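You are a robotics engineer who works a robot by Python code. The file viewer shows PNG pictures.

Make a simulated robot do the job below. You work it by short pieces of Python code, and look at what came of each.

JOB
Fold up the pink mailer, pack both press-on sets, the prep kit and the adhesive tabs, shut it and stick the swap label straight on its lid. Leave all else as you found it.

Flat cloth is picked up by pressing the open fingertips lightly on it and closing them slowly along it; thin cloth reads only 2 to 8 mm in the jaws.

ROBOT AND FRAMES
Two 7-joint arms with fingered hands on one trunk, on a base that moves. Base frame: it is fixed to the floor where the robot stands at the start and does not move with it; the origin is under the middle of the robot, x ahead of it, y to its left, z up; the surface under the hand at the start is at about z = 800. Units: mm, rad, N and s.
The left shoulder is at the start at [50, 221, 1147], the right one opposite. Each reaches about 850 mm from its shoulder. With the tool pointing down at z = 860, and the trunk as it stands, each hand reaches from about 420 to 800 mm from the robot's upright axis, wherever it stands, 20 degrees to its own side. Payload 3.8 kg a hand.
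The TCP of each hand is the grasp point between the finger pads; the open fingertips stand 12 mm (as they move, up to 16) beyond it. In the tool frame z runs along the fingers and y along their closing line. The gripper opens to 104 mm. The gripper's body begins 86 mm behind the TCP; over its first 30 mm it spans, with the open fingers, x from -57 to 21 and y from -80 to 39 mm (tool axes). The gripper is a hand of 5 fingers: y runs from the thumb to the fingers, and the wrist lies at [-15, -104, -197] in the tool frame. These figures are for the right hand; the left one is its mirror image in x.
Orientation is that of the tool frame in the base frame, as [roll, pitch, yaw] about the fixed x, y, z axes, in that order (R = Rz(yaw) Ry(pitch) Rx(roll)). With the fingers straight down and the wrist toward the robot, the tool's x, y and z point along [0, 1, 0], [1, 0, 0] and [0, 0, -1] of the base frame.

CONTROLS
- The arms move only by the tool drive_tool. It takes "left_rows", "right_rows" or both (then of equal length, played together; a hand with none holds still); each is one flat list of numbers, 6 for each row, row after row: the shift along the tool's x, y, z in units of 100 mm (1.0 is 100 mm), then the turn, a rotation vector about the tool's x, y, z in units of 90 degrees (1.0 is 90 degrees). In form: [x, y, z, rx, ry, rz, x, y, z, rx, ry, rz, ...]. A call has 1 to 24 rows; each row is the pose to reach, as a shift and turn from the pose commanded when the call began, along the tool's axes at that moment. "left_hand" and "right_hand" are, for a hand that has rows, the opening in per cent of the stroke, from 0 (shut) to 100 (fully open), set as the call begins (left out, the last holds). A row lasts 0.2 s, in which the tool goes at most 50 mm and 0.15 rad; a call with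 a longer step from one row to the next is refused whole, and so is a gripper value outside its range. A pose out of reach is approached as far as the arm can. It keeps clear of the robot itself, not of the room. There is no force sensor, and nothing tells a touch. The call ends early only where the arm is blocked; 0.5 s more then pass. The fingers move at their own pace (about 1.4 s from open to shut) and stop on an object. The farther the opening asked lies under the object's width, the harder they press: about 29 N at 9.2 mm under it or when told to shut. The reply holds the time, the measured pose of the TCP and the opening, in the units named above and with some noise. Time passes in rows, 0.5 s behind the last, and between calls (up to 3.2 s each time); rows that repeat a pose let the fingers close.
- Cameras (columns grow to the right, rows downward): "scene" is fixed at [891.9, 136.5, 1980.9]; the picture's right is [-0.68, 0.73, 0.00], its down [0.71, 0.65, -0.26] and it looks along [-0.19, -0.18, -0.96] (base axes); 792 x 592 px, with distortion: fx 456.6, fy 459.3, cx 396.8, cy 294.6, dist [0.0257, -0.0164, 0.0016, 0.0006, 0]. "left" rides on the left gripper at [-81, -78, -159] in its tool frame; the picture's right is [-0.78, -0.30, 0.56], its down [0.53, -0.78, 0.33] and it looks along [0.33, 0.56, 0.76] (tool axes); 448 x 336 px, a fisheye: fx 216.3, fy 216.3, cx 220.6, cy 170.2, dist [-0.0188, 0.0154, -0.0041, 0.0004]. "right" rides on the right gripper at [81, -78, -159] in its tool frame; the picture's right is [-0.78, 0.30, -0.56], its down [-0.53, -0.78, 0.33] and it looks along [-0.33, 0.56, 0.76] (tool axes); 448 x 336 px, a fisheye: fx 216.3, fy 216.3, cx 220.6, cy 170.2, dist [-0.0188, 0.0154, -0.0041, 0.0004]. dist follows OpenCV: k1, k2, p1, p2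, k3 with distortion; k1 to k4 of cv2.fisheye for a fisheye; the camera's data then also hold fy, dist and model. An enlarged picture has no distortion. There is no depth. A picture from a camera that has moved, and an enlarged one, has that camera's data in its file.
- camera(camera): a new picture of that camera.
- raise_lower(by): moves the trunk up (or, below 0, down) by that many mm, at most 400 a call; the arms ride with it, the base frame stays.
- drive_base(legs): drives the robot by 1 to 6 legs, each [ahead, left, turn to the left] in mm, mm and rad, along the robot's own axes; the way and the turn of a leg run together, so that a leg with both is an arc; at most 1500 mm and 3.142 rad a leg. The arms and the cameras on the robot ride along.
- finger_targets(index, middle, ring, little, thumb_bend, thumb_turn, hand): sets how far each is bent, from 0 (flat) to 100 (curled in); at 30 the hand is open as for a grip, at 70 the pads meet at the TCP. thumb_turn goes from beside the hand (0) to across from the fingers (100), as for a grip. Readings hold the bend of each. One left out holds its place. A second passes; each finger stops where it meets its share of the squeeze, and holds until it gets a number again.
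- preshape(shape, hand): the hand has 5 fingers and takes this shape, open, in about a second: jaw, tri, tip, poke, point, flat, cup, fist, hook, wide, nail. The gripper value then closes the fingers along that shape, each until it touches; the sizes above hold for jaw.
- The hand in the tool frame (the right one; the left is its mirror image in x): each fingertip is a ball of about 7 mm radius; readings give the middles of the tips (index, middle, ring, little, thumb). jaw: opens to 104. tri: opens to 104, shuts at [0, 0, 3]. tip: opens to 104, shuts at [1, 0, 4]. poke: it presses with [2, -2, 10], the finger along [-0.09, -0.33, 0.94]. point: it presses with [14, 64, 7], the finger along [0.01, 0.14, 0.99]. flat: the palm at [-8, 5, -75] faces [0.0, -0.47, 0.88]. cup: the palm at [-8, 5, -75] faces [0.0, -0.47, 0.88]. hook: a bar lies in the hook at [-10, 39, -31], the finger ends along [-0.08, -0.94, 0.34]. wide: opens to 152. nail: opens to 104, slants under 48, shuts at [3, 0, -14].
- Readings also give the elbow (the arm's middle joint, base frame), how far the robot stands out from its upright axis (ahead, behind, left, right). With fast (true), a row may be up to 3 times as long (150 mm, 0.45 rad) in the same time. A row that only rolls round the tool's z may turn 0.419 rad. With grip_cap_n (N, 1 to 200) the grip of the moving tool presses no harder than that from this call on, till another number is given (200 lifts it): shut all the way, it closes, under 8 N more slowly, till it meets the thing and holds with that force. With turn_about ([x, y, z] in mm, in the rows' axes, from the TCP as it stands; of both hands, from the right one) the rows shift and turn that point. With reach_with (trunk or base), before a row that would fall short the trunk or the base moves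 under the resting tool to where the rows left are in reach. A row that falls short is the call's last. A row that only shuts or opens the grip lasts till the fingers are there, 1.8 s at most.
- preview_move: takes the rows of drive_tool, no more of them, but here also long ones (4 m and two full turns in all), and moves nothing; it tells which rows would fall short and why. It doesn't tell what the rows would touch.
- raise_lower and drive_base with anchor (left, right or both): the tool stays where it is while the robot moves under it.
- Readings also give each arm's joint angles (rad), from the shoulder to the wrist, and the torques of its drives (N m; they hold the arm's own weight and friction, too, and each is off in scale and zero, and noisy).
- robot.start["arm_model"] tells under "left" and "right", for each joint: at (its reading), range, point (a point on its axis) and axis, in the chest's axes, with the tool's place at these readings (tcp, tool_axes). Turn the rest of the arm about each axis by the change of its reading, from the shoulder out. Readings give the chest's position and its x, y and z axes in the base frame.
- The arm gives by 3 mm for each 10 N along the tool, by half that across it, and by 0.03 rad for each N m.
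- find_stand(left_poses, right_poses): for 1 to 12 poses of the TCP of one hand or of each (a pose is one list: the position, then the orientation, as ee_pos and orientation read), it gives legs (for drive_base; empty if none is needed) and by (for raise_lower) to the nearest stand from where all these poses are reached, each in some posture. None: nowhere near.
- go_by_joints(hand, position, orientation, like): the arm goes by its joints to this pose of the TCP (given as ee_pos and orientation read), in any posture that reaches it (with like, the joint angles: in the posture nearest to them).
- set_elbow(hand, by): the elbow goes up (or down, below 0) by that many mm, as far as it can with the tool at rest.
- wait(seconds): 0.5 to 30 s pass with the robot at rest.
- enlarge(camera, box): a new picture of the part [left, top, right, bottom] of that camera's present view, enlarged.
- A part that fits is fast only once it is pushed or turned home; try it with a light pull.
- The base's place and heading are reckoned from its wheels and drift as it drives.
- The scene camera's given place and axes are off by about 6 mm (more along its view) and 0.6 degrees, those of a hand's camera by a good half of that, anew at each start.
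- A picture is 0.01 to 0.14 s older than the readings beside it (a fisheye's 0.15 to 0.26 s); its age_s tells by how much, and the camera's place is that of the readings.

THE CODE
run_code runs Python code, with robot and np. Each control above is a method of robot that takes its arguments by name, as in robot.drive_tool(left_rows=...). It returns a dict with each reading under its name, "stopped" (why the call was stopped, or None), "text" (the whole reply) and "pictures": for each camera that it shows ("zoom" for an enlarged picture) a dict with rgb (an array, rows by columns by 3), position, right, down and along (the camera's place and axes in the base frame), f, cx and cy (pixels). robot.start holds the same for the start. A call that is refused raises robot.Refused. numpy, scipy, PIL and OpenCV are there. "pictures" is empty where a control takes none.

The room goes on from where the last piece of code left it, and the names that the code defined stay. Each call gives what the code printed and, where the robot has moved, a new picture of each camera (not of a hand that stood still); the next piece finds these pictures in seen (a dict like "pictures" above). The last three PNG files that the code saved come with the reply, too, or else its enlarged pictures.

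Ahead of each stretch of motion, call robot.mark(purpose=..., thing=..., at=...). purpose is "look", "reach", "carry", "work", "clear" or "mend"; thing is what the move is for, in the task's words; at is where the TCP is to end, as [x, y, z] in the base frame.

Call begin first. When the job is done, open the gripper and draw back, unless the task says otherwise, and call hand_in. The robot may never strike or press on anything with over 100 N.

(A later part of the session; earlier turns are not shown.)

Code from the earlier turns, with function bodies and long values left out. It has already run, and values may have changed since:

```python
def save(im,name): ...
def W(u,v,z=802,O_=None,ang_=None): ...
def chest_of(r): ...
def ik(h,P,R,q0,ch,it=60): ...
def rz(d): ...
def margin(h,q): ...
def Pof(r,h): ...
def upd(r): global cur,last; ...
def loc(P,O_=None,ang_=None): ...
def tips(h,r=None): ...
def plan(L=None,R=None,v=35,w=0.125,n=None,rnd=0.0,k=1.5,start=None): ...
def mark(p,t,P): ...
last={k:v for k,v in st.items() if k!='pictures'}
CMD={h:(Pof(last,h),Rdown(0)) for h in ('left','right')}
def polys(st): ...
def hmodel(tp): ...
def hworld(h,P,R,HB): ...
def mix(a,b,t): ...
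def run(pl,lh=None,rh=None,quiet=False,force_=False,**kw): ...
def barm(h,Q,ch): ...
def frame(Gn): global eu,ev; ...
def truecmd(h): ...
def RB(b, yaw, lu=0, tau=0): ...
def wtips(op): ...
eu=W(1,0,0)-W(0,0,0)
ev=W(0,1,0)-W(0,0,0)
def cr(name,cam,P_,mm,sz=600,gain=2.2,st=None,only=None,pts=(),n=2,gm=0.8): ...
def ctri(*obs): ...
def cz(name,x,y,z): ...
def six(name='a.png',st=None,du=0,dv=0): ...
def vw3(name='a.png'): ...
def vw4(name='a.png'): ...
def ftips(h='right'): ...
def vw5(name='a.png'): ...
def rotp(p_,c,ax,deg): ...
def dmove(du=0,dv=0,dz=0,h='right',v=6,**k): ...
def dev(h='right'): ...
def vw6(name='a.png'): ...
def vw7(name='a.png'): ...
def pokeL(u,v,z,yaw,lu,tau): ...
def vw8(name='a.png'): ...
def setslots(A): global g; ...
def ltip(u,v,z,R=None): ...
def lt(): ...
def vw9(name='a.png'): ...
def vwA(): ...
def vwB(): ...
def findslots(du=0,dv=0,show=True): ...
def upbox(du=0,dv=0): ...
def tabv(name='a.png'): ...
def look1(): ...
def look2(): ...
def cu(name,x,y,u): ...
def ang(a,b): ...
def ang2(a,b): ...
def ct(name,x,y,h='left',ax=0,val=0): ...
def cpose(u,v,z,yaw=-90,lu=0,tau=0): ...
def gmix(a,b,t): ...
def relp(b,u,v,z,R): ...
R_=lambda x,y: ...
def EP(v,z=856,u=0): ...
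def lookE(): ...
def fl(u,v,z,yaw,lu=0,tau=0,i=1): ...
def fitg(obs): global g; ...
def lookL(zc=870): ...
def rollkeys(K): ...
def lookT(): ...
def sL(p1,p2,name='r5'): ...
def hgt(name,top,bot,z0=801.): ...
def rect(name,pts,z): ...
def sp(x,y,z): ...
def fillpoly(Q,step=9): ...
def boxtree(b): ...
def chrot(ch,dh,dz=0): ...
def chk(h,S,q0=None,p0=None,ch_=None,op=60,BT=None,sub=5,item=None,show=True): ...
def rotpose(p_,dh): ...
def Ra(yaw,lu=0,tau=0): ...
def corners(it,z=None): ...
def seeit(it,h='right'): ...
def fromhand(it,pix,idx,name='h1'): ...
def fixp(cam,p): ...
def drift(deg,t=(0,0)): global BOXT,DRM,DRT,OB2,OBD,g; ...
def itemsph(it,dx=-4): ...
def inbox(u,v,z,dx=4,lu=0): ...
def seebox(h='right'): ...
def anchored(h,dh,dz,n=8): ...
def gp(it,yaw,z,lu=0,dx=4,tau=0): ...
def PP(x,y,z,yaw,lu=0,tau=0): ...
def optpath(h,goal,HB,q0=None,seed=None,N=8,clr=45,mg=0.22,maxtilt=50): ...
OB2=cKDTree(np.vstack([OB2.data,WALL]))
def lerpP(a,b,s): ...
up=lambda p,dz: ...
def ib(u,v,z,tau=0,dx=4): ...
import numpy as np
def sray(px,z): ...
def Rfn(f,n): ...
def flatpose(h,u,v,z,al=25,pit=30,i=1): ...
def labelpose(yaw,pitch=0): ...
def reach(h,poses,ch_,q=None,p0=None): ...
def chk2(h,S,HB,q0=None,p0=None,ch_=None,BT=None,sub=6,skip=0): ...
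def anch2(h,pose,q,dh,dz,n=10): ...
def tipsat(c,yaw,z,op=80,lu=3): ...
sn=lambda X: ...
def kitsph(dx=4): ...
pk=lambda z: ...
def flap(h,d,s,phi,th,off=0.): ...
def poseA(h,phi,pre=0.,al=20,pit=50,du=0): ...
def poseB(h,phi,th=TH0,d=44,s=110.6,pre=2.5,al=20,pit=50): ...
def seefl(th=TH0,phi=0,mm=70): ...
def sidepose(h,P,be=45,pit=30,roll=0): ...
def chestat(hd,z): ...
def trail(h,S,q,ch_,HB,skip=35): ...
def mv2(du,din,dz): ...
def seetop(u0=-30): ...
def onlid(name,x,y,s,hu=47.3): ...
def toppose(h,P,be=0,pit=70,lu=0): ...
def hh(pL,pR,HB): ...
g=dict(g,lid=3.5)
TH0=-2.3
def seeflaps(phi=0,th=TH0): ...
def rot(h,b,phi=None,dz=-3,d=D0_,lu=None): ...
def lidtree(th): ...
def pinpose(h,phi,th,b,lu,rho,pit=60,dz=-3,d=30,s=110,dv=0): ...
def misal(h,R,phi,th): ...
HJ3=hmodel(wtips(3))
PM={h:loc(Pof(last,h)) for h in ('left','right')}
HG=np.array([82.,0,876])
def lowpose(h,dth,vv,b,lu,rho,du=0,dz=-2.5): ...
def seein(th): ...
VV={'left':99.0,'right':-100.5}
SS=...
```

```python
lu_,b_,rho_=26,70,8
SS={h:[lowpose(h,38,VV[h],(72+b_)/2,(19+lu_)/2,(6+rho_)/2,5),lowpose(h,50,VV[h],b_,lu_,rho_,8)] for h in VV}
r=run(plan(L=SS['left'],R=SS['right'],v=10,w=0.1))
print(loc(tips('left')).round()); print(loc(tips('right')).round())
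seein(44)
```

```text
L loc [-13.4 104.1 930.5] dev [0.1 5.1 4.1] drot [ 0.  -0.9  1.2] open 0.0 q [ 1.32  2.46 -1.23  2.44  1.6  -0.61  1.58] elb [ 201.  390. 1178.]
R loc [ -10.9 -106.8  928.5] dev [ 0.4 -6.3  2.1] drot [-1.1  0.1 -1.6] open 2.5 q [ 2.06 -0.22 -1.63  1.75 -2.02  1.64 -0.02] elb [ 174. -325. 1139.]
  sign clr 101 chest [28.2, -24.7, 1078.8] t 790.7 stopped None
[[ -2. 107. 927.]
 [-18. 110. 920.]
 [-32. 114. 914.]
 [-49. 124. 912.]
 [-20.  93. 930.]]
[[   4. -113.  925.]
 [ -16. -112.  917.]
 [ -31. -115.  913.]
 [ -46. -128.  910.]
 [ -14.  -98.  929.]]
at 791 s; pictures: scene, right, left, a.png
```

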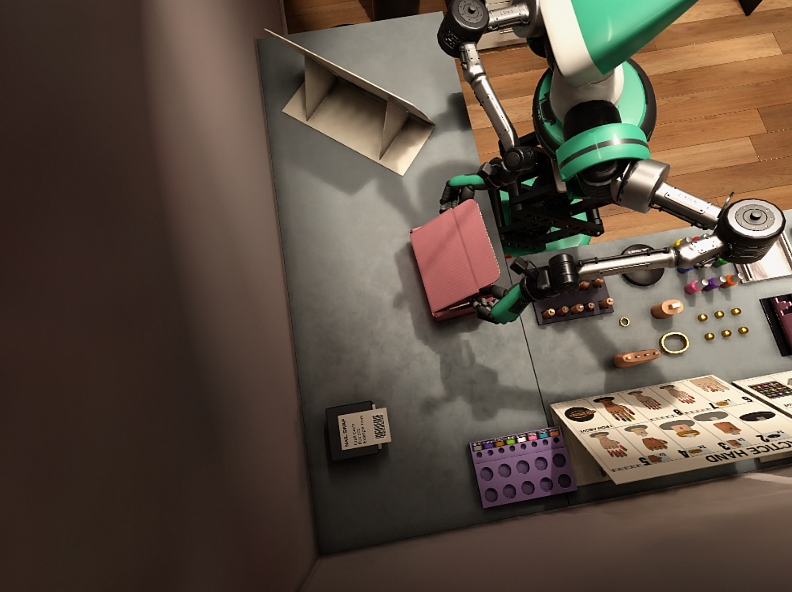

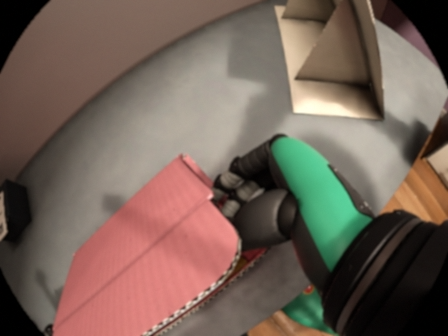

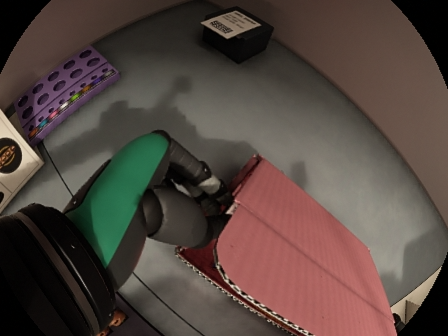

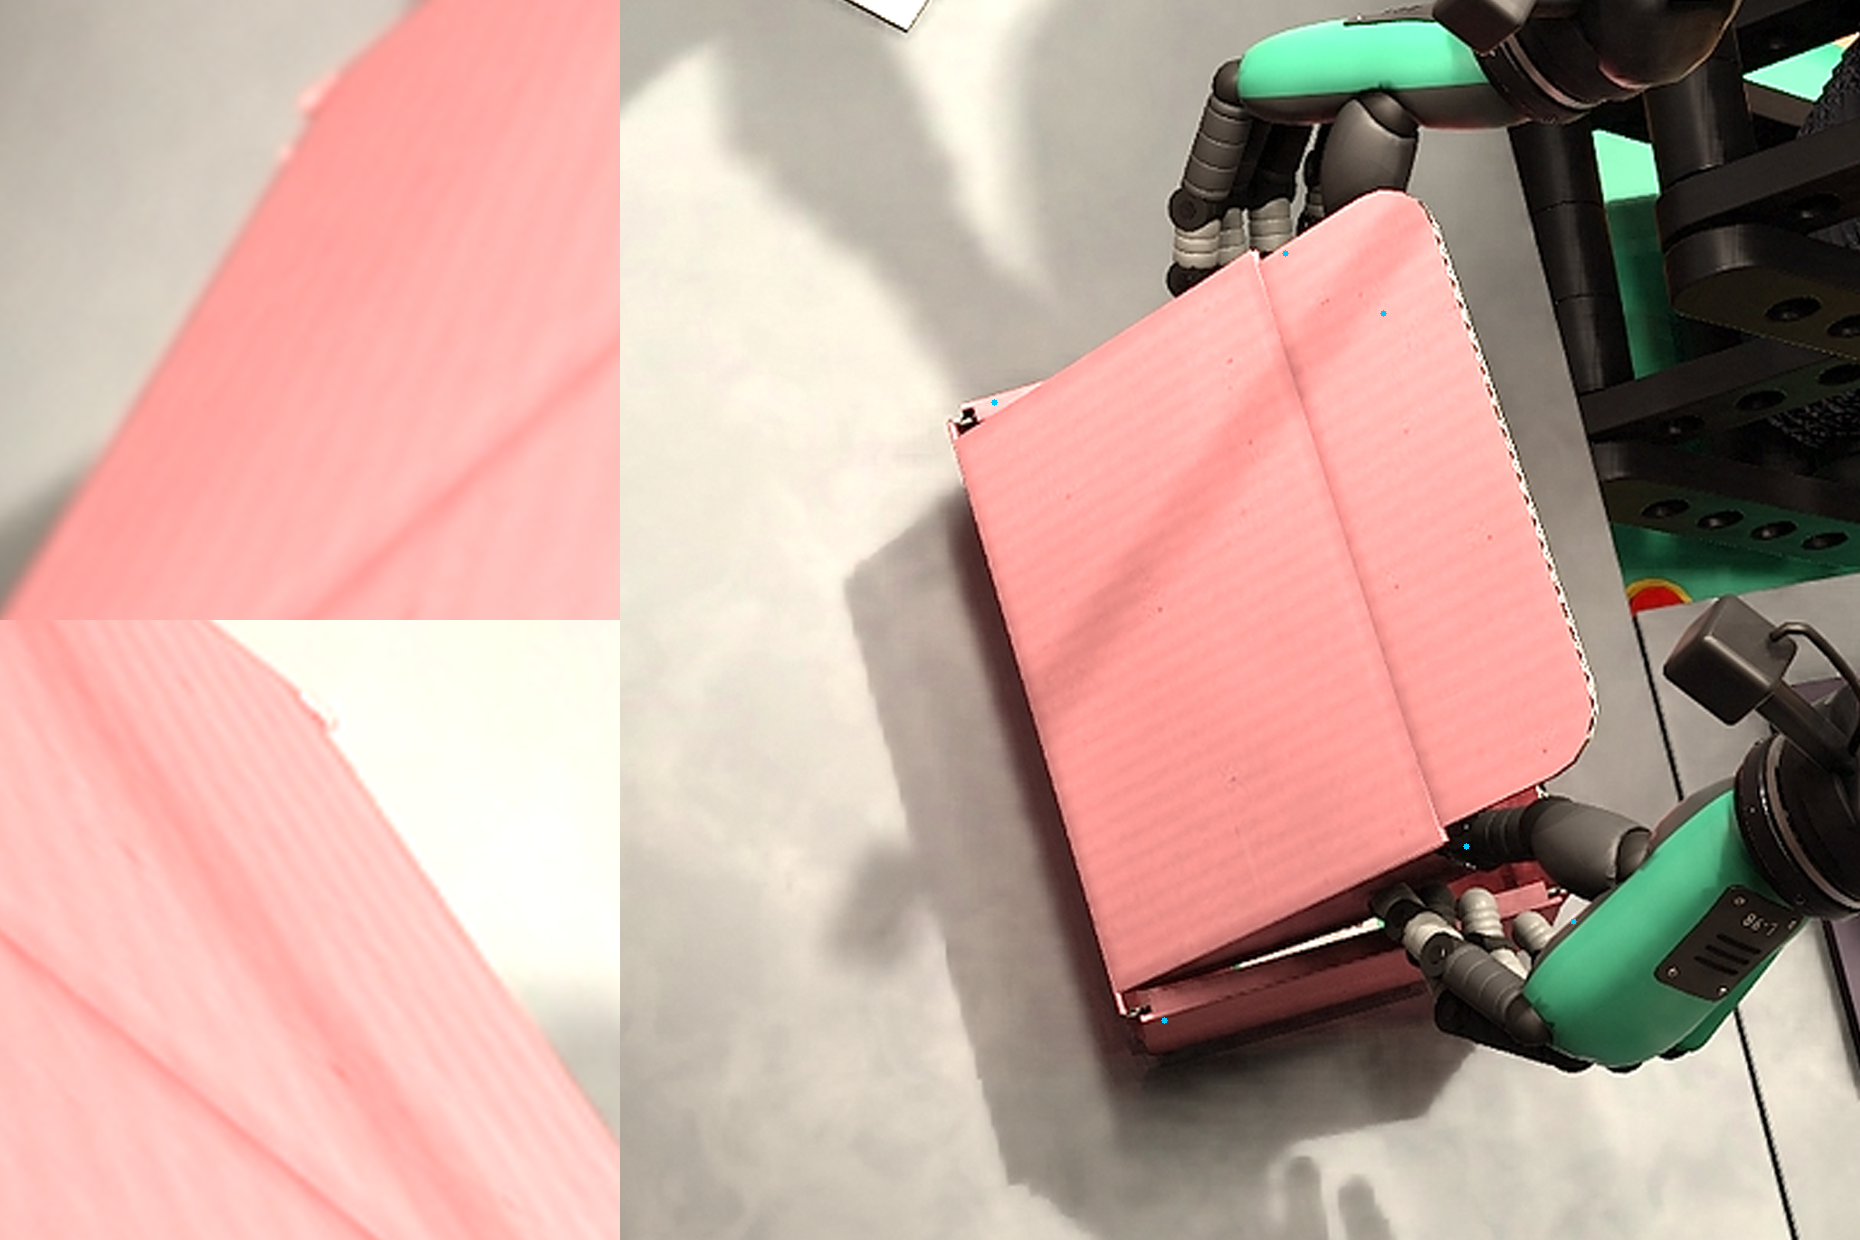

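```python
ch=chest_of(last); qs={h:np.array(last[h+'_joint angles']) for h in ('left','right')}
def bW(b,u,v,z): return np.array([b['x'],b['y'],0])+rz(b['th'])@[u,v,z]
def tipP(b,h,u,v,z,yaw,lu,tau,T):
    R=RB(b,yaw,lu,tau); T=np.array(T,float)*([-1,1,1] if h=='left' else 1); return (bW(b,u,v,z)-R@T,R)
def moved(p,b0,b1):
    Rm=rz(b1['th']-b0['th']); return (Rm@(p[0]-[b0['x'],b0['y'],0])+[b1['x'],b1['y'],0],Rm@p[1])
THB=[0,-60,2]; FIN=[-2.5,59,3.5]
def seq(h,S,q,p0):
    out=[]
    for p_ in S:
        for t_ in (0.25,0.5,0.75,1): q,e=ik(h,*mix(p0,p_,t_),q,ch)
        p0=p_; B,rr,_=barm(h,q[None],ch); out.append('e%.0f m%.2f s%.0f'%(e*300,margin(h,q),(OB2.query(B[0])[0]-rr).min()))
    return ' | '.join(out)
for cx,cy,th in ((600,-20,-12),(620,-40,-5),(640,-40,-15),(590,-50,0)):
    b=dict(g,x=cx,y=cy,th=th); print(cx,cy,th)
    pL=moved(CMD['left'],g,b); pR=moved(CMD['right'],g,b)
    print('  R',seq('right',[pR,tipP(b,'right',-42,-35,828,12,5,0,FIN),tipP(b,'right',0,-35,833,12,5,0,FIN),tipP(b,'right',-55,0,1025,20,30,0,THB),tipP(b,'right',-125,0,888,20,30,0,THB),tipP(b,'right',-92,0,828,20,35,0,THB),tipP(b,'right',-56,0,907,20,35,0,THB)],qs['right'],CMD['right']))
    z=rz(th)@np.array([1.,0,0]); y=np.array([0,0,-1.]); lab=(bW(b,-45,0,890),np.c_[np.cross(y,z),y,z])
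    print('  L',seq('left',[pL,tipP(b,'left',80,60,886,-50,0,0,[0,0,3])],qs['left'],CMD['left']),' label wrist dist %.0f'%np.linalg.norm(lab[0]+lab[1]@[15,-104,-197]-(ch[0]+ch[1]@[39.7,221,0])))
```

```text
600 -20 -12
  R e0 m0.22 s52 | e0 m0.08 s75 | e0 m0.03 s66 | e52 m0.00 s164 | e0 m0.02 s78 | e8 m0.00 s64 | e51 m0.00 s60
  L e0 m0.08 s270 | e0 m0.80 s220  label wrist dist 201
620 -40 -5
  R e0 m0.22 s27 | e0 m0.17 s50 | e0 m0.08 s40 | e0 m0.00 s127 | e0 m0.10 s87 | e0 m0.02 s66 | e0 m0.00 s79
  L e0 m0.08 s280 | e0 m0.81 s219  label wrist dist 242
640 -40 -15
  R e0 m0.14 s39 | e0 m0.03 s64 | e0 m0.00 s47 | e128 m0.00 s118 | e52 m0.00 s55 | e20 m0.00 s60 | e119 m0.00 s51
  L e0 m0.26 s269 | e0 m0.91 s215  label wrist dist 239
590 -50 0
  R e0 m0.33 s17 | e0 m0.30 s52 | e0 m0.21 s40 | e0 m0.15 s125 | e0 m0.23 s81 | e49 m0.00 s89 | e0 m0.08 s97
  L e15 m0.00 s311 | e0 m0.01 s285  label wrist dist 244
at 791 s; pictures: none, as the robot has not moved
```

```python
ch0=chest_of(last)
for hd,zc in ((-0.42,1080),(-0.3,1080),(-0.3,1130)):
    ch=ch0; 
    qq={}
    for h in qs:
        q=qs[h].copy(); sm=999
        for t_ in np.linspace(0.1,1,10):
            c_=chestat(-0.72+(hd+0.72)*t_,1080+(zc-1080)*t_); q,e=ik(h,*CMD[h],q,c_); B,rr,_=barm(h,q[None],c_); sm=min(sm,(OB2.query(B[0])[0]-rr).min())
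        qq[h]=q; print(h,'anch',q.round(2),'s%.0f'%sm)
    ch=chestat(hd,zc)
    for cx,cy,th in ((565,0,-17),(585,5,-10)):
        b=dict(g,x=cx,y=cy,th=th); print('==',hd,zc,cx,cy,th)
        pL=moved(CMD['left'],g,b); pR=moved(CMD['right'],g,b)
        print('  R',seq('right',[pR,tipP(b,'right',-42,-35,828,12,5,0,FIN),tipP(b,'right',0,-35,833,12,5,0,FIN),tipP(b,'right',-55,0,1025,20,30,0,THB),tipP(b,'right',-125,0,888,20,30,0,THB),tipP(b,'right',-92,0,828,20,35,0,THB),tipP(b,'right',-56,0,907,20,35,0,THB)],qq['right'],CMD['right']))
        z=rz(th)@np.array([1.,0,0]); y=np.array([0,0,-1.]); lab=(bW(b,-45,0,890),np.c_[np.cross(y,z),y,z]); sh=ch[0]+ch[1]@[39.7,221,0]; lp=labelpose(-30,-8)
        print('  L',seq('left',[pL,tipP(b,'left',80,60,886,-50,0,0,[0,0,3])],qq['left'],CMD['left']),' label wrist dist %.0f fetch %.0f'%(np.linalg.norm(lab[0]+lab[1]@[15,-104,-197]-sh),np.linalg.norm(lp[0]+lp[1]@[15,-104,-197]-sh)))
ch=ch0
```

```text
left anch [ 1.16  1.83 -0.91  2.32  1.37 -0.86  1.79] s230
right anch [ 2.05  0.1  -1.67  1.98 -1.99  1.73  0.14] s61
== -0.42 1080 565 0 -17
  R e0 m0.58 s35 | e0 m0.33 s55 | e0 m0.33 s53 | e0 m0.24 s129 | e0 m0.13 s98 | e0 m0.03 s79 | e0 m0.13 s99
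  L e0 m0.16 s221 | e0 m0.79 s189  label wrist dist 219 fetch 596
== -0.42 1080 585 5 -10
  R e0 m0.60 s24 | e0 m0.38 s52 | e0 m0.36 s44 | e0 m0.27 s119 | e0 m0.21 s84 | e0 m0.12 s57 | e0 m0.19 s82
  L e0 m0.16 s215 | e0 m0.82 s187  label wrist dist 244 fetch 596
left anch [ 1.15  1.54 -0.83  2.25  1.28 -1.03  1.78] s197
right anch [ 2.05  0.23 -1.68  2.07 -1.98  1.77  0.21] s43
== -0.3 1080 565 0 -17
  R e0 m0.54 s24 | e0 m0.46 s35 | e0 m0.48 s34 | e0 m0.38 s117 | e0 m0.24 s83 | e0 m0.15 s63 | e0 m0.26 s85
  L e0 m0.24 s190 | e0 m0.76 s196  label wrist dist 245 fetch 616
== -0.3 1080 585 5 -10
  R e0 m0.67 s15 | e0 m0.52 s39 | e0 m0.51 s33 | e0 m0.41 s108 | e0 m0.34 s69 | e0 m0.19 s40 | e0 m0.32 s69
  L e0 m0.24 s187 | e0 m0.79 s194  label wrist dist 270 fetch 616
left anch [ 1.11  1.48 -1.01  2.19  1.14 -0.92  1.81] s219
right anch [ 1.96  0.21 -1.81  2.03 -2.07  1.67  0.24] s71
== -0.3 1130 565 0 -17
  R e0 m0.62 s51 | e0 m0.38 s71 | e0 m0.39 s70 | e0 m0.32 s167 | e0 m0.16 s127 | e0 m0.06 s104 | e0 m0.17 s129
  L e0 m0.30 s214 | e0 m0.90 s226  label wrist dist 280 fetch 642
== -0.3 1130 585 5 -10
  R e0 m0.71 s43 | e0 m0.43 s72 | e0 m0.42 s67 | e0 m0.35 s160 | e0 m0.25 s113 | e0 m0.13 s80 | e0 m0.23 s112
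  L e0 m0.30 s212 | e0 m0.94 s224  label wrist dist 303 fetch 642
at 791 s; pictures: none, as the robot has not moved
```

```python
a1=(CMD['left'][0]-7*eu+5*ev+[0,0,3],CMD['left'][1]); b1=(CMD['right'][0]-7*eu-5*ev+[0,0,1.5],CMD['right'][1])
r=run(plan(L=[a1],R=[b1],v=8))
r=upd(robot.drive_base(legs=[[0,0,0.42]],anchor='both')); print(r['stopped'],r['robot x, y, heading'])
if r['stopped'] is None:
    r=upd(robot.raise_lower(by=30,anchor='both')); print(r['stopped'],r['chest position'])
for h in ('left','right'): CMD[h]=truecmd(h); print(h,r[h+'_joint angles'],r[h+'_elbow'],r[h+'_opening'])
ch=chest_of(last); drift(-0.5)
a=cr('s3','scene',W(20,0,930),215,sz=1100,gain=1.3,n=2,pts=np.vstack([tips('left'),tips('right')])); b=cr('s4','scene',tips('left').mean(0),60,sz=550,gain=1.5,n=2,pts=tips('left')); c=cr('s5','scene',tips('right').mean(0),60,sz=550,gain=1.5,n=2,pts=tips('right'))
save(np.hstack([a,np.vstack([b,c])]),'a.png')
```

```text
L loc [-20.2 107.8 931.1] dev [0.3 3.8 1.7] drot [ 0.1 -0.9  0.8] open 0.0 q [ 1.34  2.49 -1.25  2.45  1.64 -0.62  1.53] elb [ 195.  391. 1177.]
R loc [ -17.4 -107.1  928.9] dev [ 0.9 -1.6  1. ] drot [-0.8 -0.1 -1.1] open 2.8 q [ 2.06 -0.21 -1.62  1.78 -2.02  1.64 -0.01] elb [ 172. -330. 1140.]
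  sign clr 103 chest [28.4, -25.0, 1078.8] t 791.6 stopped None
None [-4.2, 2.4, -0.311]
None [24.8, -7.2, 1110.8]
left 25 res 1.2 dP [ 4.3 -4.  -0.4] dR [-0.  -0.2 -0.7] meas-cmd [-0.5  2.4  2.2]
left [1.066, 1.548, -0.894, 2.229, 1.199, -0.937, 1.801] [253.6, 457.8, 1100.7] 0.0
right 30 res 1.2 dP [ 2.4 -5.   0.2] dR [-0.1 -0.2 -0.6] meas-cmd [ 0.2 -2.  -1.1]
right [1.99, 0.223, -1.758, 2.07, -2.021, 1.738, 0.243] [252.9, -355.4, 1165.1] 1.1
at 797 s; pictures: scene, right, a.png
```

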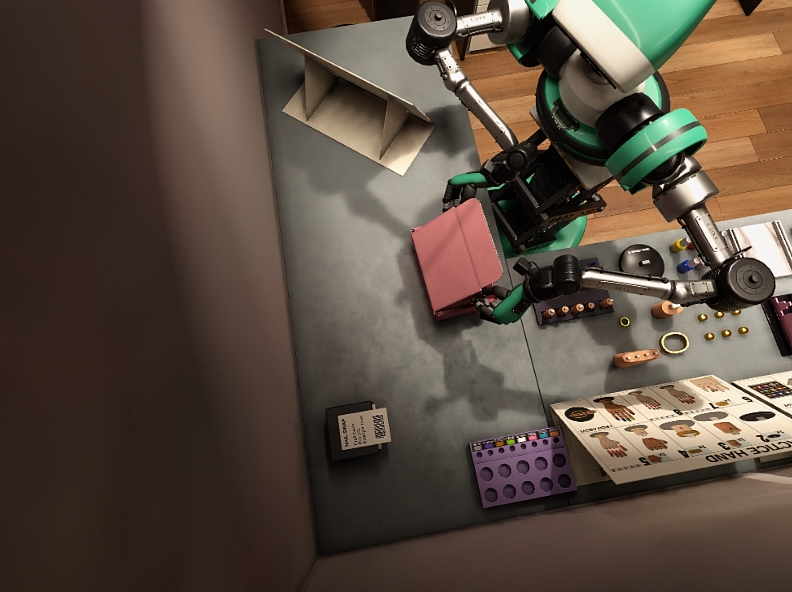

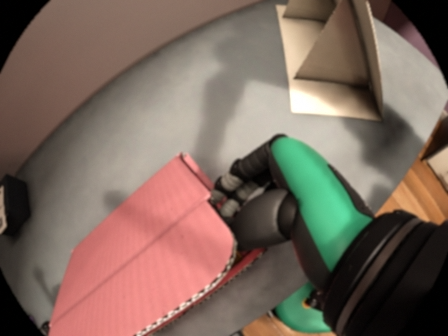

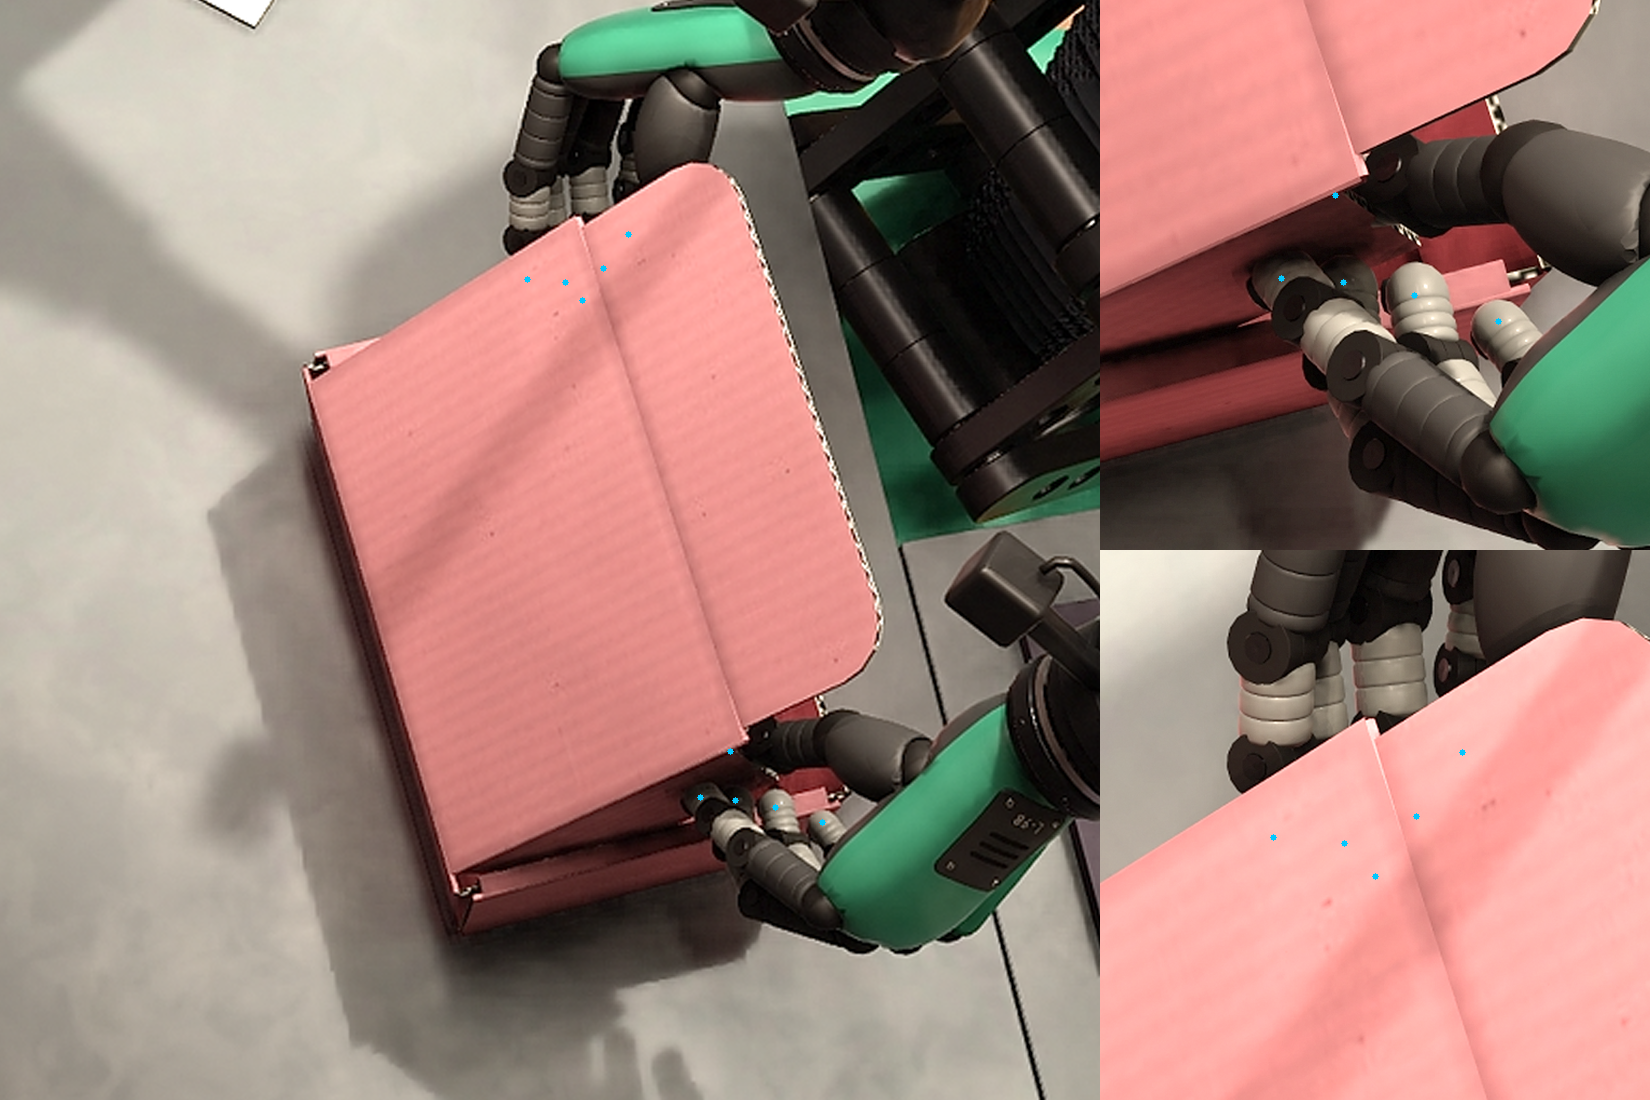

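```python
b=dict(g,x=578.,y=-2.,th=-14.)
CR0=(CMD['right'][0]+[0,0,-2],CMD['right'][1])
bs=[dict(g,x=g['x']+(b['x']-g['x'])*t_,y=g['y']+(b['y']-g['y'])*t_,th=g['th']+(b['th']-g['th'])*t_) for t_ in (0.33,0.66,1)]
SL=[moved(CMD['left'],g,x) for x in bs]; SR=[moved(CR0,g,x) for x in bs]
chk2('left',SL,HJ3,skip=35); chk2('right',SR,HJ3,skip=35)
mark('mend','pink mailer',SL[-1][0])
r=run(plan(L=SL,R=SR,v=11,w=0.05))
g=b; frame(g)
a=cr('s3','scene',W(0,0,900),180,sz=1100,gain=1.3,n=2,pts=[W(u_,v_,878) for u_ in (-74.5,74.5) for v_ in (-119.5,119.5)]); c=cr('h1','right',W(0,-60,900),150,sz=550,gain=1.2,n=2); d=cr('h2','left',W(0,60,900),150,sz=550,gain=1.4,n=2)
save(np.hstack([a,np.vstack([c,d])]),'a.png')
```

```text
left e0 m0.28 s213/250 b73/91 d302 | e0 m0.27 s210/248 b75/92 d300 | e0 m0.27 s206/248 b76/92 d295 [ 1.08  1.45 -0.89  2.25  0.96 -1.17  2.2 ] elb [ 271.  448. 1082.]
right e0 m0.30 s54/180 b67/73 d450 | e0 m0.43 s46/169 b34/38 d423 | e0 m0.55 s38/161 b-2/3 d394 [ 1.98  0.36 -1.81  1.89 -2.14  1.33 -0.27] elb [ 236. -387. 1157.]
L loc [ -6.3 129.4 930.8] dev [0.6 0.9 1.8] drot [ 0.4 -0.6  0.5] open 0.0 q [ 1.07  1.45 -0.88  2.25  0.95 -1.18  2.21] elb [ 272.  447. 1083.]
R loc [ 66.6 -71.9 928.4] dev [ 0.7 -2.9  2.3] drot [-0.7  0.2 -0.8] open 1.3 q [ 1.98  0.35 -1.8   1.88 -2.14  1.35 -0.27] elb [ 236. -386. 1159.]
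  sign clr 40 chest [24.7, -7.4, 1110.7] t 799.4 stopped None
at 799 s; pictures: scene, right, left, a.png
```

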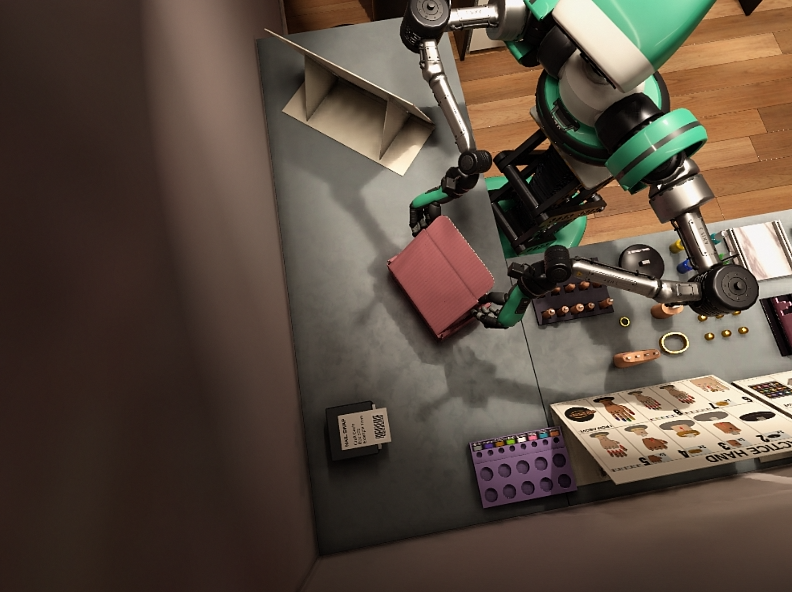

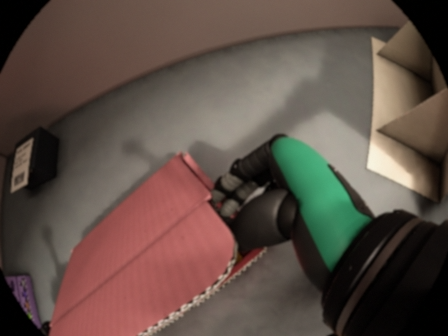

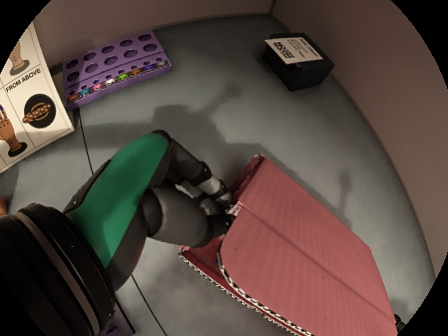

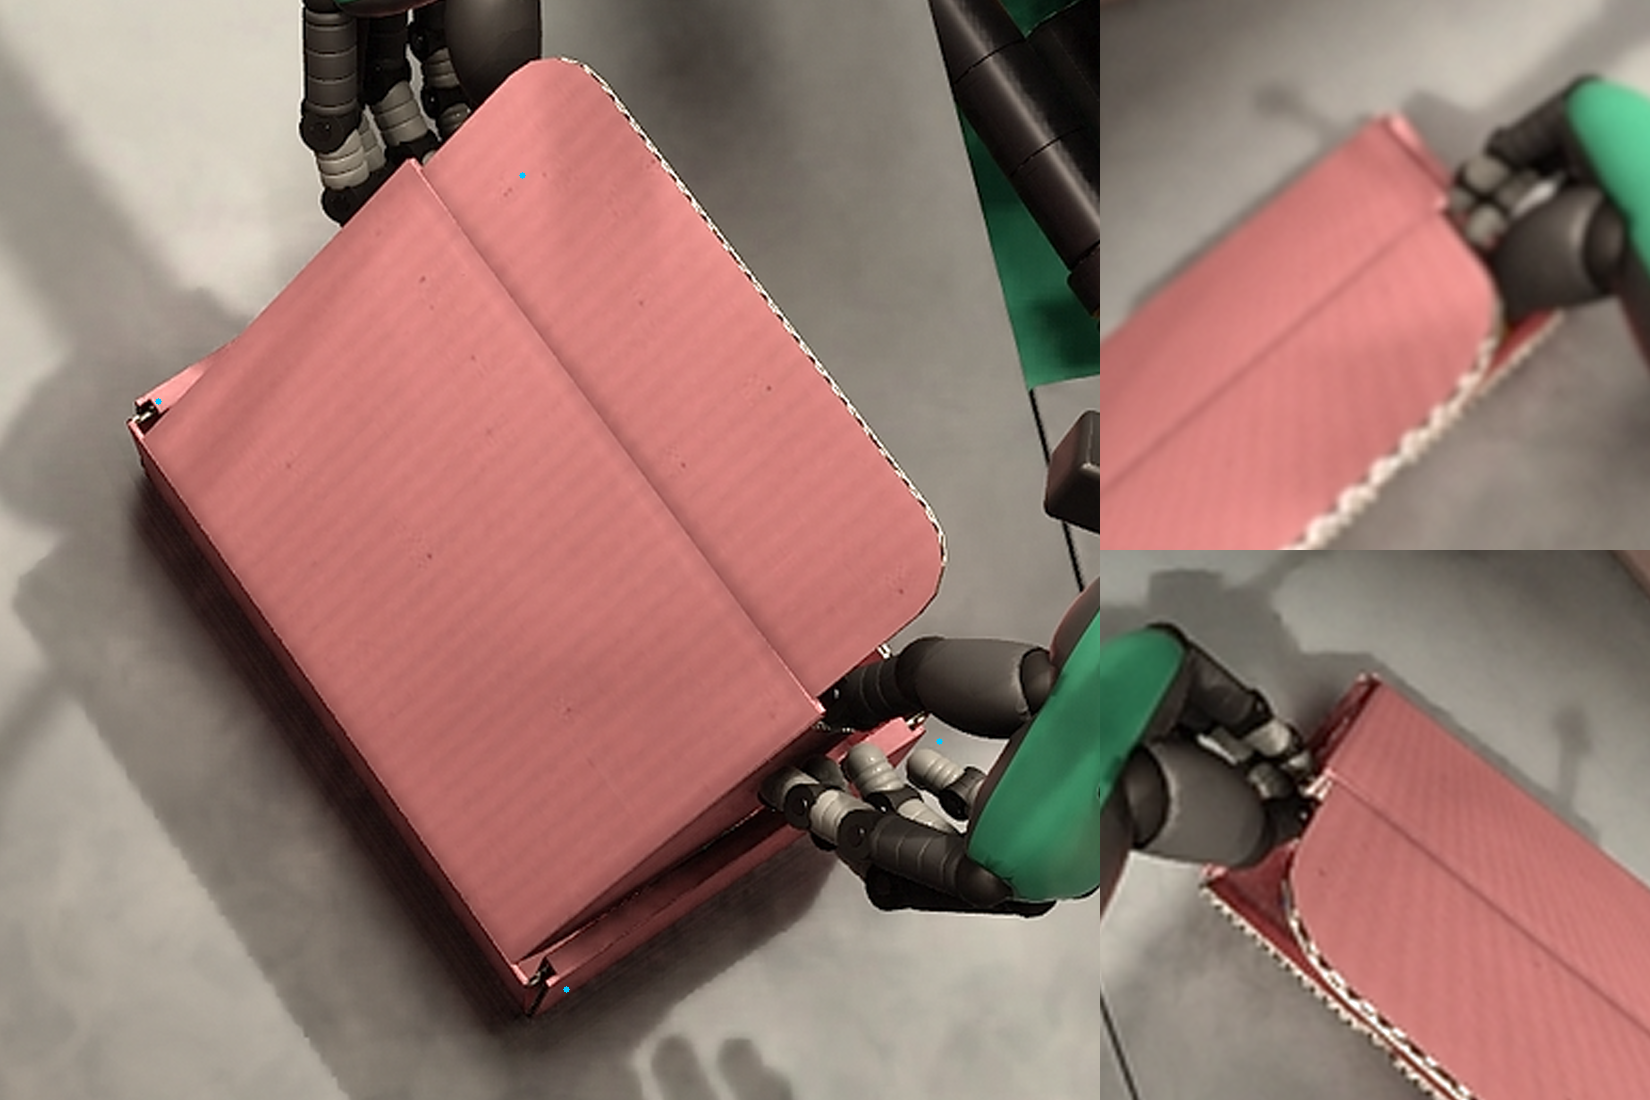

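```python
fitg([((75.5,-119.5),cz('s3',136,403,878)),((75.5,119.5),cz('s3',549,983,878)),((-75.5,119.5),cz('s3',925,731,878))]); frame(g)
print('B top',loc(cz('s3',127,423,877)).round(1),loc(cz('s3',526,988,877)).round(1),'B bot',loc(cz('s3',527,1016,802)).round(1))
print('lid R',onlid('s3',414,159,146,82),'lid L',onlid('s3',823,708,146,82))
print('tuck edge',onlid('s3',760,290,212,82))
print(loc(tips('left')).round()); print(loc(tips('right')).round()); print(loc(CMD['left'][0]).round(1),loc(CMD['right'][0]).round(1))
```

```text
dth 0.61 moved [ 4. -5.] res [0.4 0.7 0.4]
B top [  82.  -115.3  877. ] [ 82. 116. 877.] B bot [ 74.3 117.2 802. ]
lid R (array([ -22.9, -107.3,  977.6]), np.float64(45.9)) lid L (array([-22.8, 105.9, 977.7]), np.float64(45.9))
tuck edge (array([ -69.7,   -1.2, 1024.1]), np.float64(45.7))
[[-11. 112. 927.]
 [-25. 115. 920.]
 [-40. 120. 915.]
 [-56. 130. 913.]
 [-26.  98. 931.]]
[[  -9. -111.  925.]
 [ -25. -111.  916.]
 [ -43. -113.  913.]
 [ -58. -126.  910.]
 [ -26.  -95.  929.]]
[-22.5 108.8 929. ] [ -22.5 -101.6  926.1]
at 799 s; pictures: none, as the robot has not moved
```

```python
g=dict(g,lid=52,dL=88,dR=88); BOXT=boxtree(g); print(loc(polys(g)['dR'][8]).round())
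R0=CMD['right']; shf=lambda p,du,dv,dz:(p[0]+du*eu+dv*ev+[0,0,dz],p[1])
rel=[shf(R0,0,-5,1),shf(R0,-28,-7,14),shf(R0,-50,-35,22)]
P0=tipP(g,'right',-118,-95,925,-10,25,0,FIN); P1=tipP(g,'right',-62,-38,897,12,25,0,FIN); P2=tipP(g,'right',-48,-35,860,12,14,0,FIN); P3=tipP(g,'right',-42,-35,829,12,6,0,FIN); P4=tipP(g,'right',2,-35,833,12,5,0,FIN)
q=chk2('right',rel,hmodel(wtips(16)),sub=3)
HO=hmodel(wtips(104))
mid=mix(rel[-1],P0,0.5); mid=shf(mid,-10,-10,5)
q=chk2('right',[mid,P0,P1,P2,P3,P4],HO,q,rel[-1],sub=5)
print([round(hh(CMD['left'],p,HO)) for p in (rel[-1],mid,P0,P1,P2,P3,P4)])
```

```text
[ -45. -109.  910.]
right e0 m0.62 s38/156 b18/-5 d395 | e0 m0.51 s44/153 b26/-1 d406 | e0 m0.38 s62/125 b42/13 d434 [ 2.03  0.52 -1.78  2.14 -2.11  1.41 -0.23] elb [ 205. -423. 1170.]
right e0 m0.25 s78/134 b65/50 d463 | e0 m0.25 s97/168 b77/47 d473 | e0 m0.31 s101/226 b56/18 d395 | e0 m0.36 s89/215 b29/10 d382 | e0 m0.40 s77/209 b1/6 d379 | e0 m0.41 s72/202 b-1/-0 d340 [ 2.13  0.01 -2.15  1.73 -2.14  0.93 -1.39] elb [ 266. -295. 1194.]
[146, 138, 123, 84, 80, 82, 79]
at 799 s; pictures: none, as the robot has not moved
```

```python
IDX=[6,59,3]
P1=tipP(g,'right',-62,-40,897,5,25,6,IDX); P2=tipP(g,'right',-48,-40,860,5,15,8,IDX); P3=tipP(g,'right',-42,-40,829,5,7,8,IDX); P4=tipP(g,'right',-2,-40,833,5,6,8,IDX)
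q=chk2('right',rel,hmodel(wtips(16)),sub=3)
q=chk2('right',[mid,P0,P1,P2,P3,P4],HO,q,rel[-1],sub=5)
for p_ in (P1,P2,P3,P4):
    H=hworld('right',*p_,HO); d_,i_=BOXT.query(H[:,:3]); c_=d_-H[:,3]; j=np.argsort(c_)[:2]
    print([(round(c_[x]),HO[x].round().tolist(),loc(BOXT.data[i_[x]]).round().tolist()) for x in j],'thumb',loc(H[4,:3]).round())
```

```text
right e0 m0.62 s38/156 b18/-5 d395 | e0 m0.51 s44/153 b26/-1 d406 | e0 m0.38 s62/125 b42/13 d434 [ 2.03  0.52 -1.78  2.14 -2.11  1.41 -0.23] elb [ 205. -423. 1170.]
right e0 m0.25 s78/134 b65/50 d463 | e0 m0.25 s97/168 b77/47 d473 | e0 m0.27 s97/227 b58/20 d399 | e0 m0.28 s80/251 b30/11 d388 | e0 m0.30 s64/243 b3/7 d383 | e0 m0.32 s59/235 b0/5 d348 [ 2.09 -0.07 -2.1   1.67 -2.08  1.17 -1.39] elb [ 274. -271. 1182.]
[(20, [6.0, 58.0, 3.0, 8.0], [-82.0, -40.0, 876.0]), (23, [7.0, 56.0, -6.0, 8.0], [-82.0, -40.0, 876.0])] thumb [-169.  -56.  850.]
[(11, [8.0, 49.0, -30.0, 9.0], [-81.0, -28.0, 876.0]), (13, [7.0, 52.0, -18.0, 8.0], [-80.0, -31.0, 872.0])] thumb [-162.  -56.  833.]
[(7, [10.0, 40.0, -61.0, 10.0], [-81.0, -28.0, 876.0]), (8, [9.0, 44.0, -45.0, 10.0], [-80.0, -31.0, 872.0])] thumb [-159.  -56.  818.]
[(5, [5.0, -33.0, -58.0, 15.0], [-82.0, -40.0, 876.0]), (12, [6.0, -24.0, -78.0, 19.0], [-83.0, -32.0, 876.0])] thumb [-119.  -56.  824.]
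at 799 s; pictures: none, as the robot has not moved
```

```python
mark('clear','pink mailer',rel[-1][0])
r=run(plan(R=[rel[0]],v=6),rh=15)
r=run(plan(R=rel[1:],v=16))
mark('mend','adhesive tabs',P3[0])
r=run(plan(R=[mid,P0,P1,P2],v=25),rh=100)
r=upd(robot.wait(seconds=0.5))
a=cr('h1','right',W(-35,-40,830),85,sz=900,gain=2.0,n=3,pts=[W(-74.5,v_,804) for v_ in (-100,-50,0)]+[W(-42,-40,821)]); b=cr('s3','scene',W(0,0,900),190,sz=900,gain=1.3,n=2,pts=[W(u_,v_,878) for u_ in (-75.5,75.5) for v_ in (-119.5,119.5)]+[W(*flap(h,0,146,90,45.8))+eu for h in VV]); save(np.hstack([a,b]),'a.png')
```

```text
L loc [-21.5 108.5 930.9] dev [ 0.9 -0.3  1.9] drot [ 0.5 -0.4  0.2] open 0.0 q [ 1.07  1.45 -0.88  2.25  0.96 -1.19  2.21] elb [ 270.  446. 1083.]
R loc [ -21.8 -107.6  927. ] dev [ 0.7 -1.  -0.1] drot [-0.1  0.1 -0.1] open 16.6 q [ 1.98  0.38 -1.8   1.9  -2.14  1.33 -0.29] elb [ 232. -392. 1157.]
  sign clr 41 chest [25.1, -7.3, 1110.7] t 800.4 stopped None
L loc [-24.2  97.2 928.5] dev [ -1.7 -11.6  -0.5] drot [-0.3  0.  -0.5] open 0.0 q [ 1.07  1.43 -0.88  2.26  0.95 -1.19  2.22] elb [ 273.  444. 1079.]
R loc [ -72.7 -130.3  947.2] dev [-0.2  6.3 -0.9] drot [-0.4  0.1  0.1] open 18.1 q [ 2.04  0.48 -1.78  2.12 -2.11  1.41 -0.21] elb [ 209. -415. 1173.]
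  sign clr 73 chest [23.7, -8.1, 1111.1] t 802.1 stopped None
L loc [-22.6 109.  929. ] dev [-0.1  0.2  0. ] drot [-0.6  0.   0.5] open 0.0 q [ 1.08  1.46 -0.9   2.24  0.96 -1.16  2.21] elb [ 270.  446. 1081.]
R loc [-106.4  -51.6  863.8] dev [-0.9 -1.  14.5] drot [ 0.9 -3.7  0.2] open 98.3 q [ 1.99  0.   -1.97  1.93 -2.4   1.51 -1.22] elb [ 275. -291. 1159.]
  sign clr 36 chest [20.6, -8.8, 1112.5] t 805.8 stopped None
at 807 s; pictures: scene, right, a.png
```

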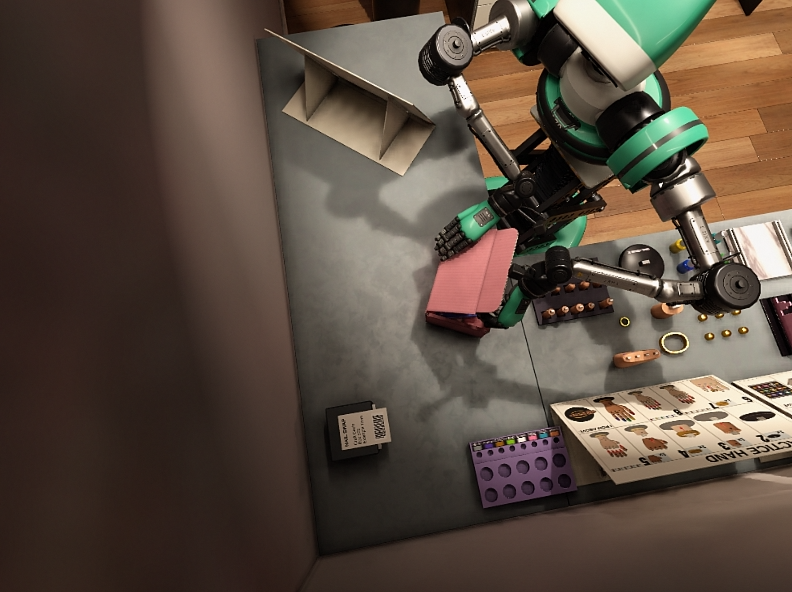

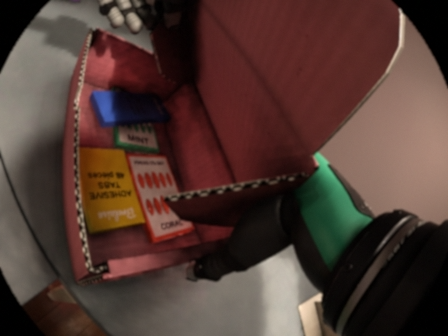

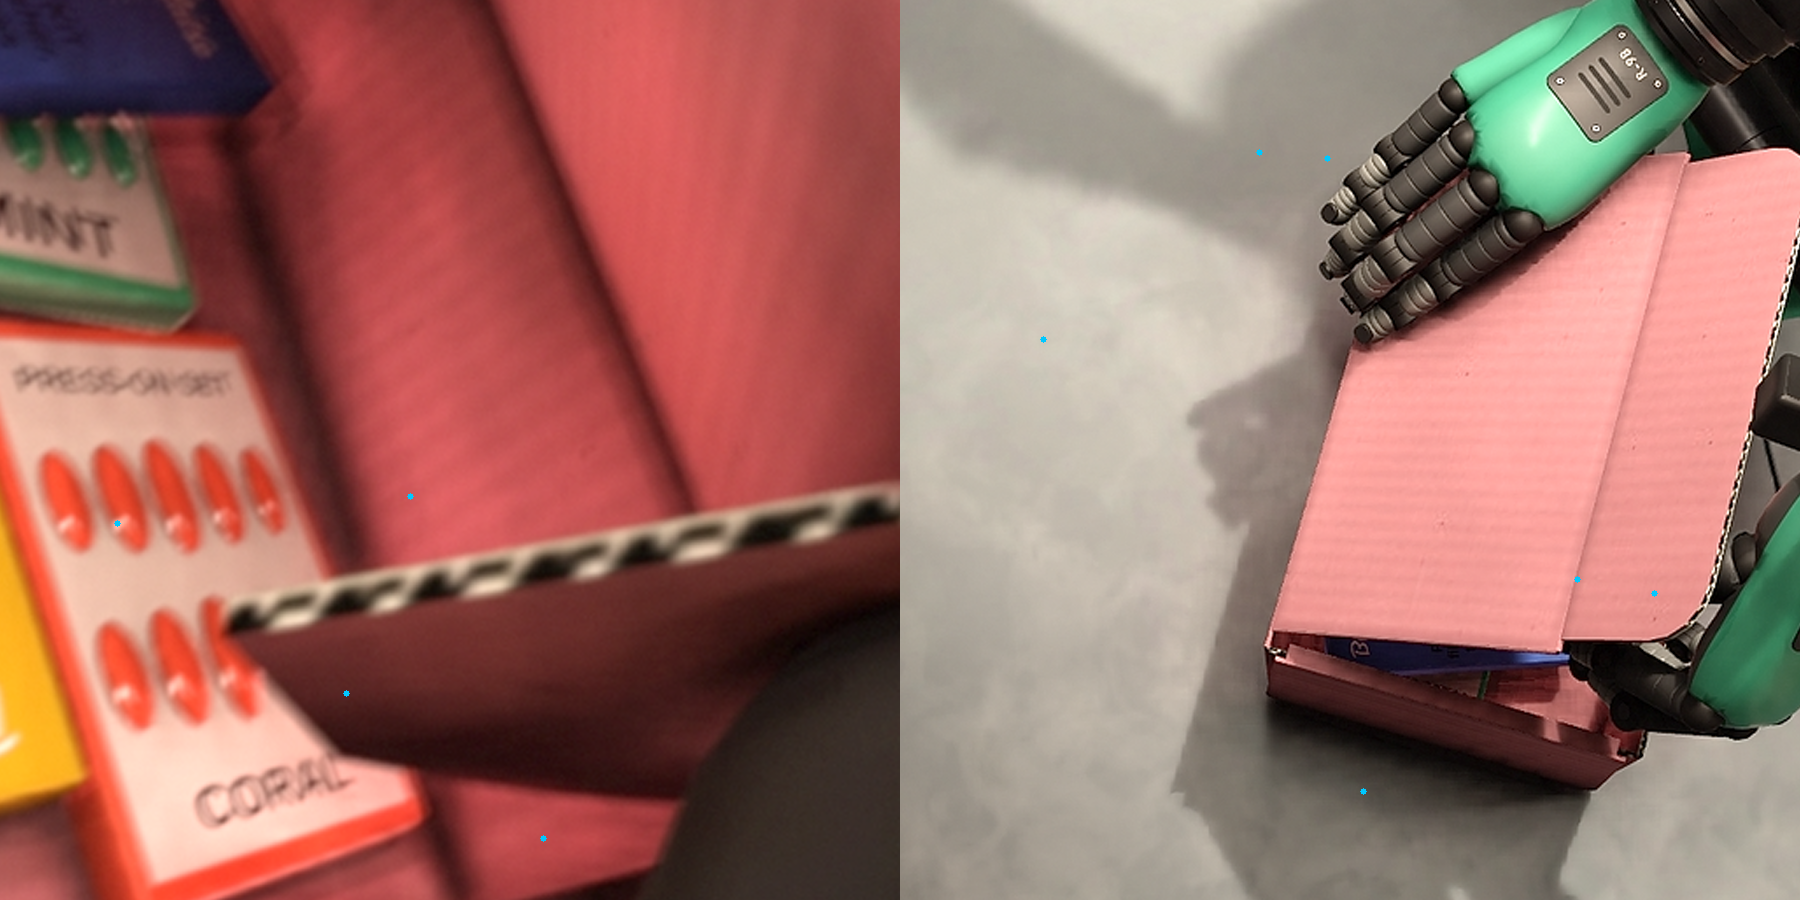

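```python
print(dev('left'),dev('right'),last['right_bend'])
print(loc(tips('right')).round())
C=W(-60,10,900)
a=cr('s3','scene',C,200,sz=950,gain=1.4,n=2); b=cr('h2','left',C,200,sz=950,gain=1.5,n=2); c=cr('h1','right',C-[0,0,30],190,sz=950,gain=2.0,n=2)
save(np.hstack([a,b]),'a.png'); save(c,'b.png')
```

```text
[-0.8  1.2  1.2] [ 0.5 -1.2 17.2] [25.0, 30.0, 30.0, 30.0, 36.0, 97.0]
[[ -42.  -43.  887.]
 [ -47.  -59.  883.]
 [ -48.  -74.  888.]
 [ -56.  -88.  908.]
 [-161.  -56.  847.]]
Traceback (most recent call last):
  File "code437", line 5, in cr
    p=avgzoom(cam,P_,half,n); uv=proj(p,P_)[0]; hw=mm*p['f']/d
  File "code381", line 2, in avgzoom
    ps=[zat(cam,P,half) for i in range(n)]
        ~~~^^^^^^^^^^^^
  File "code25", line 15, in zat
    return zoom(cam,[x-half,y-hy,x+half,y+hy])
  File "code25", line 7, in zoom
    def zoom(cam,box): return fixp(cam,robot.enlarge(camera=cam,box=[int(b) for b in box])['pictures']['zoom'])
                                       ~~~~~~~~~~~~~^^^^^^^^^^^^^^^^^^^^^^^^^^^^^^^^^^^^^^
Refused: -72 is not a number from 0 to 336
at 807 s; pictures: 9532_zoom.png, 9534_zoom.png
```

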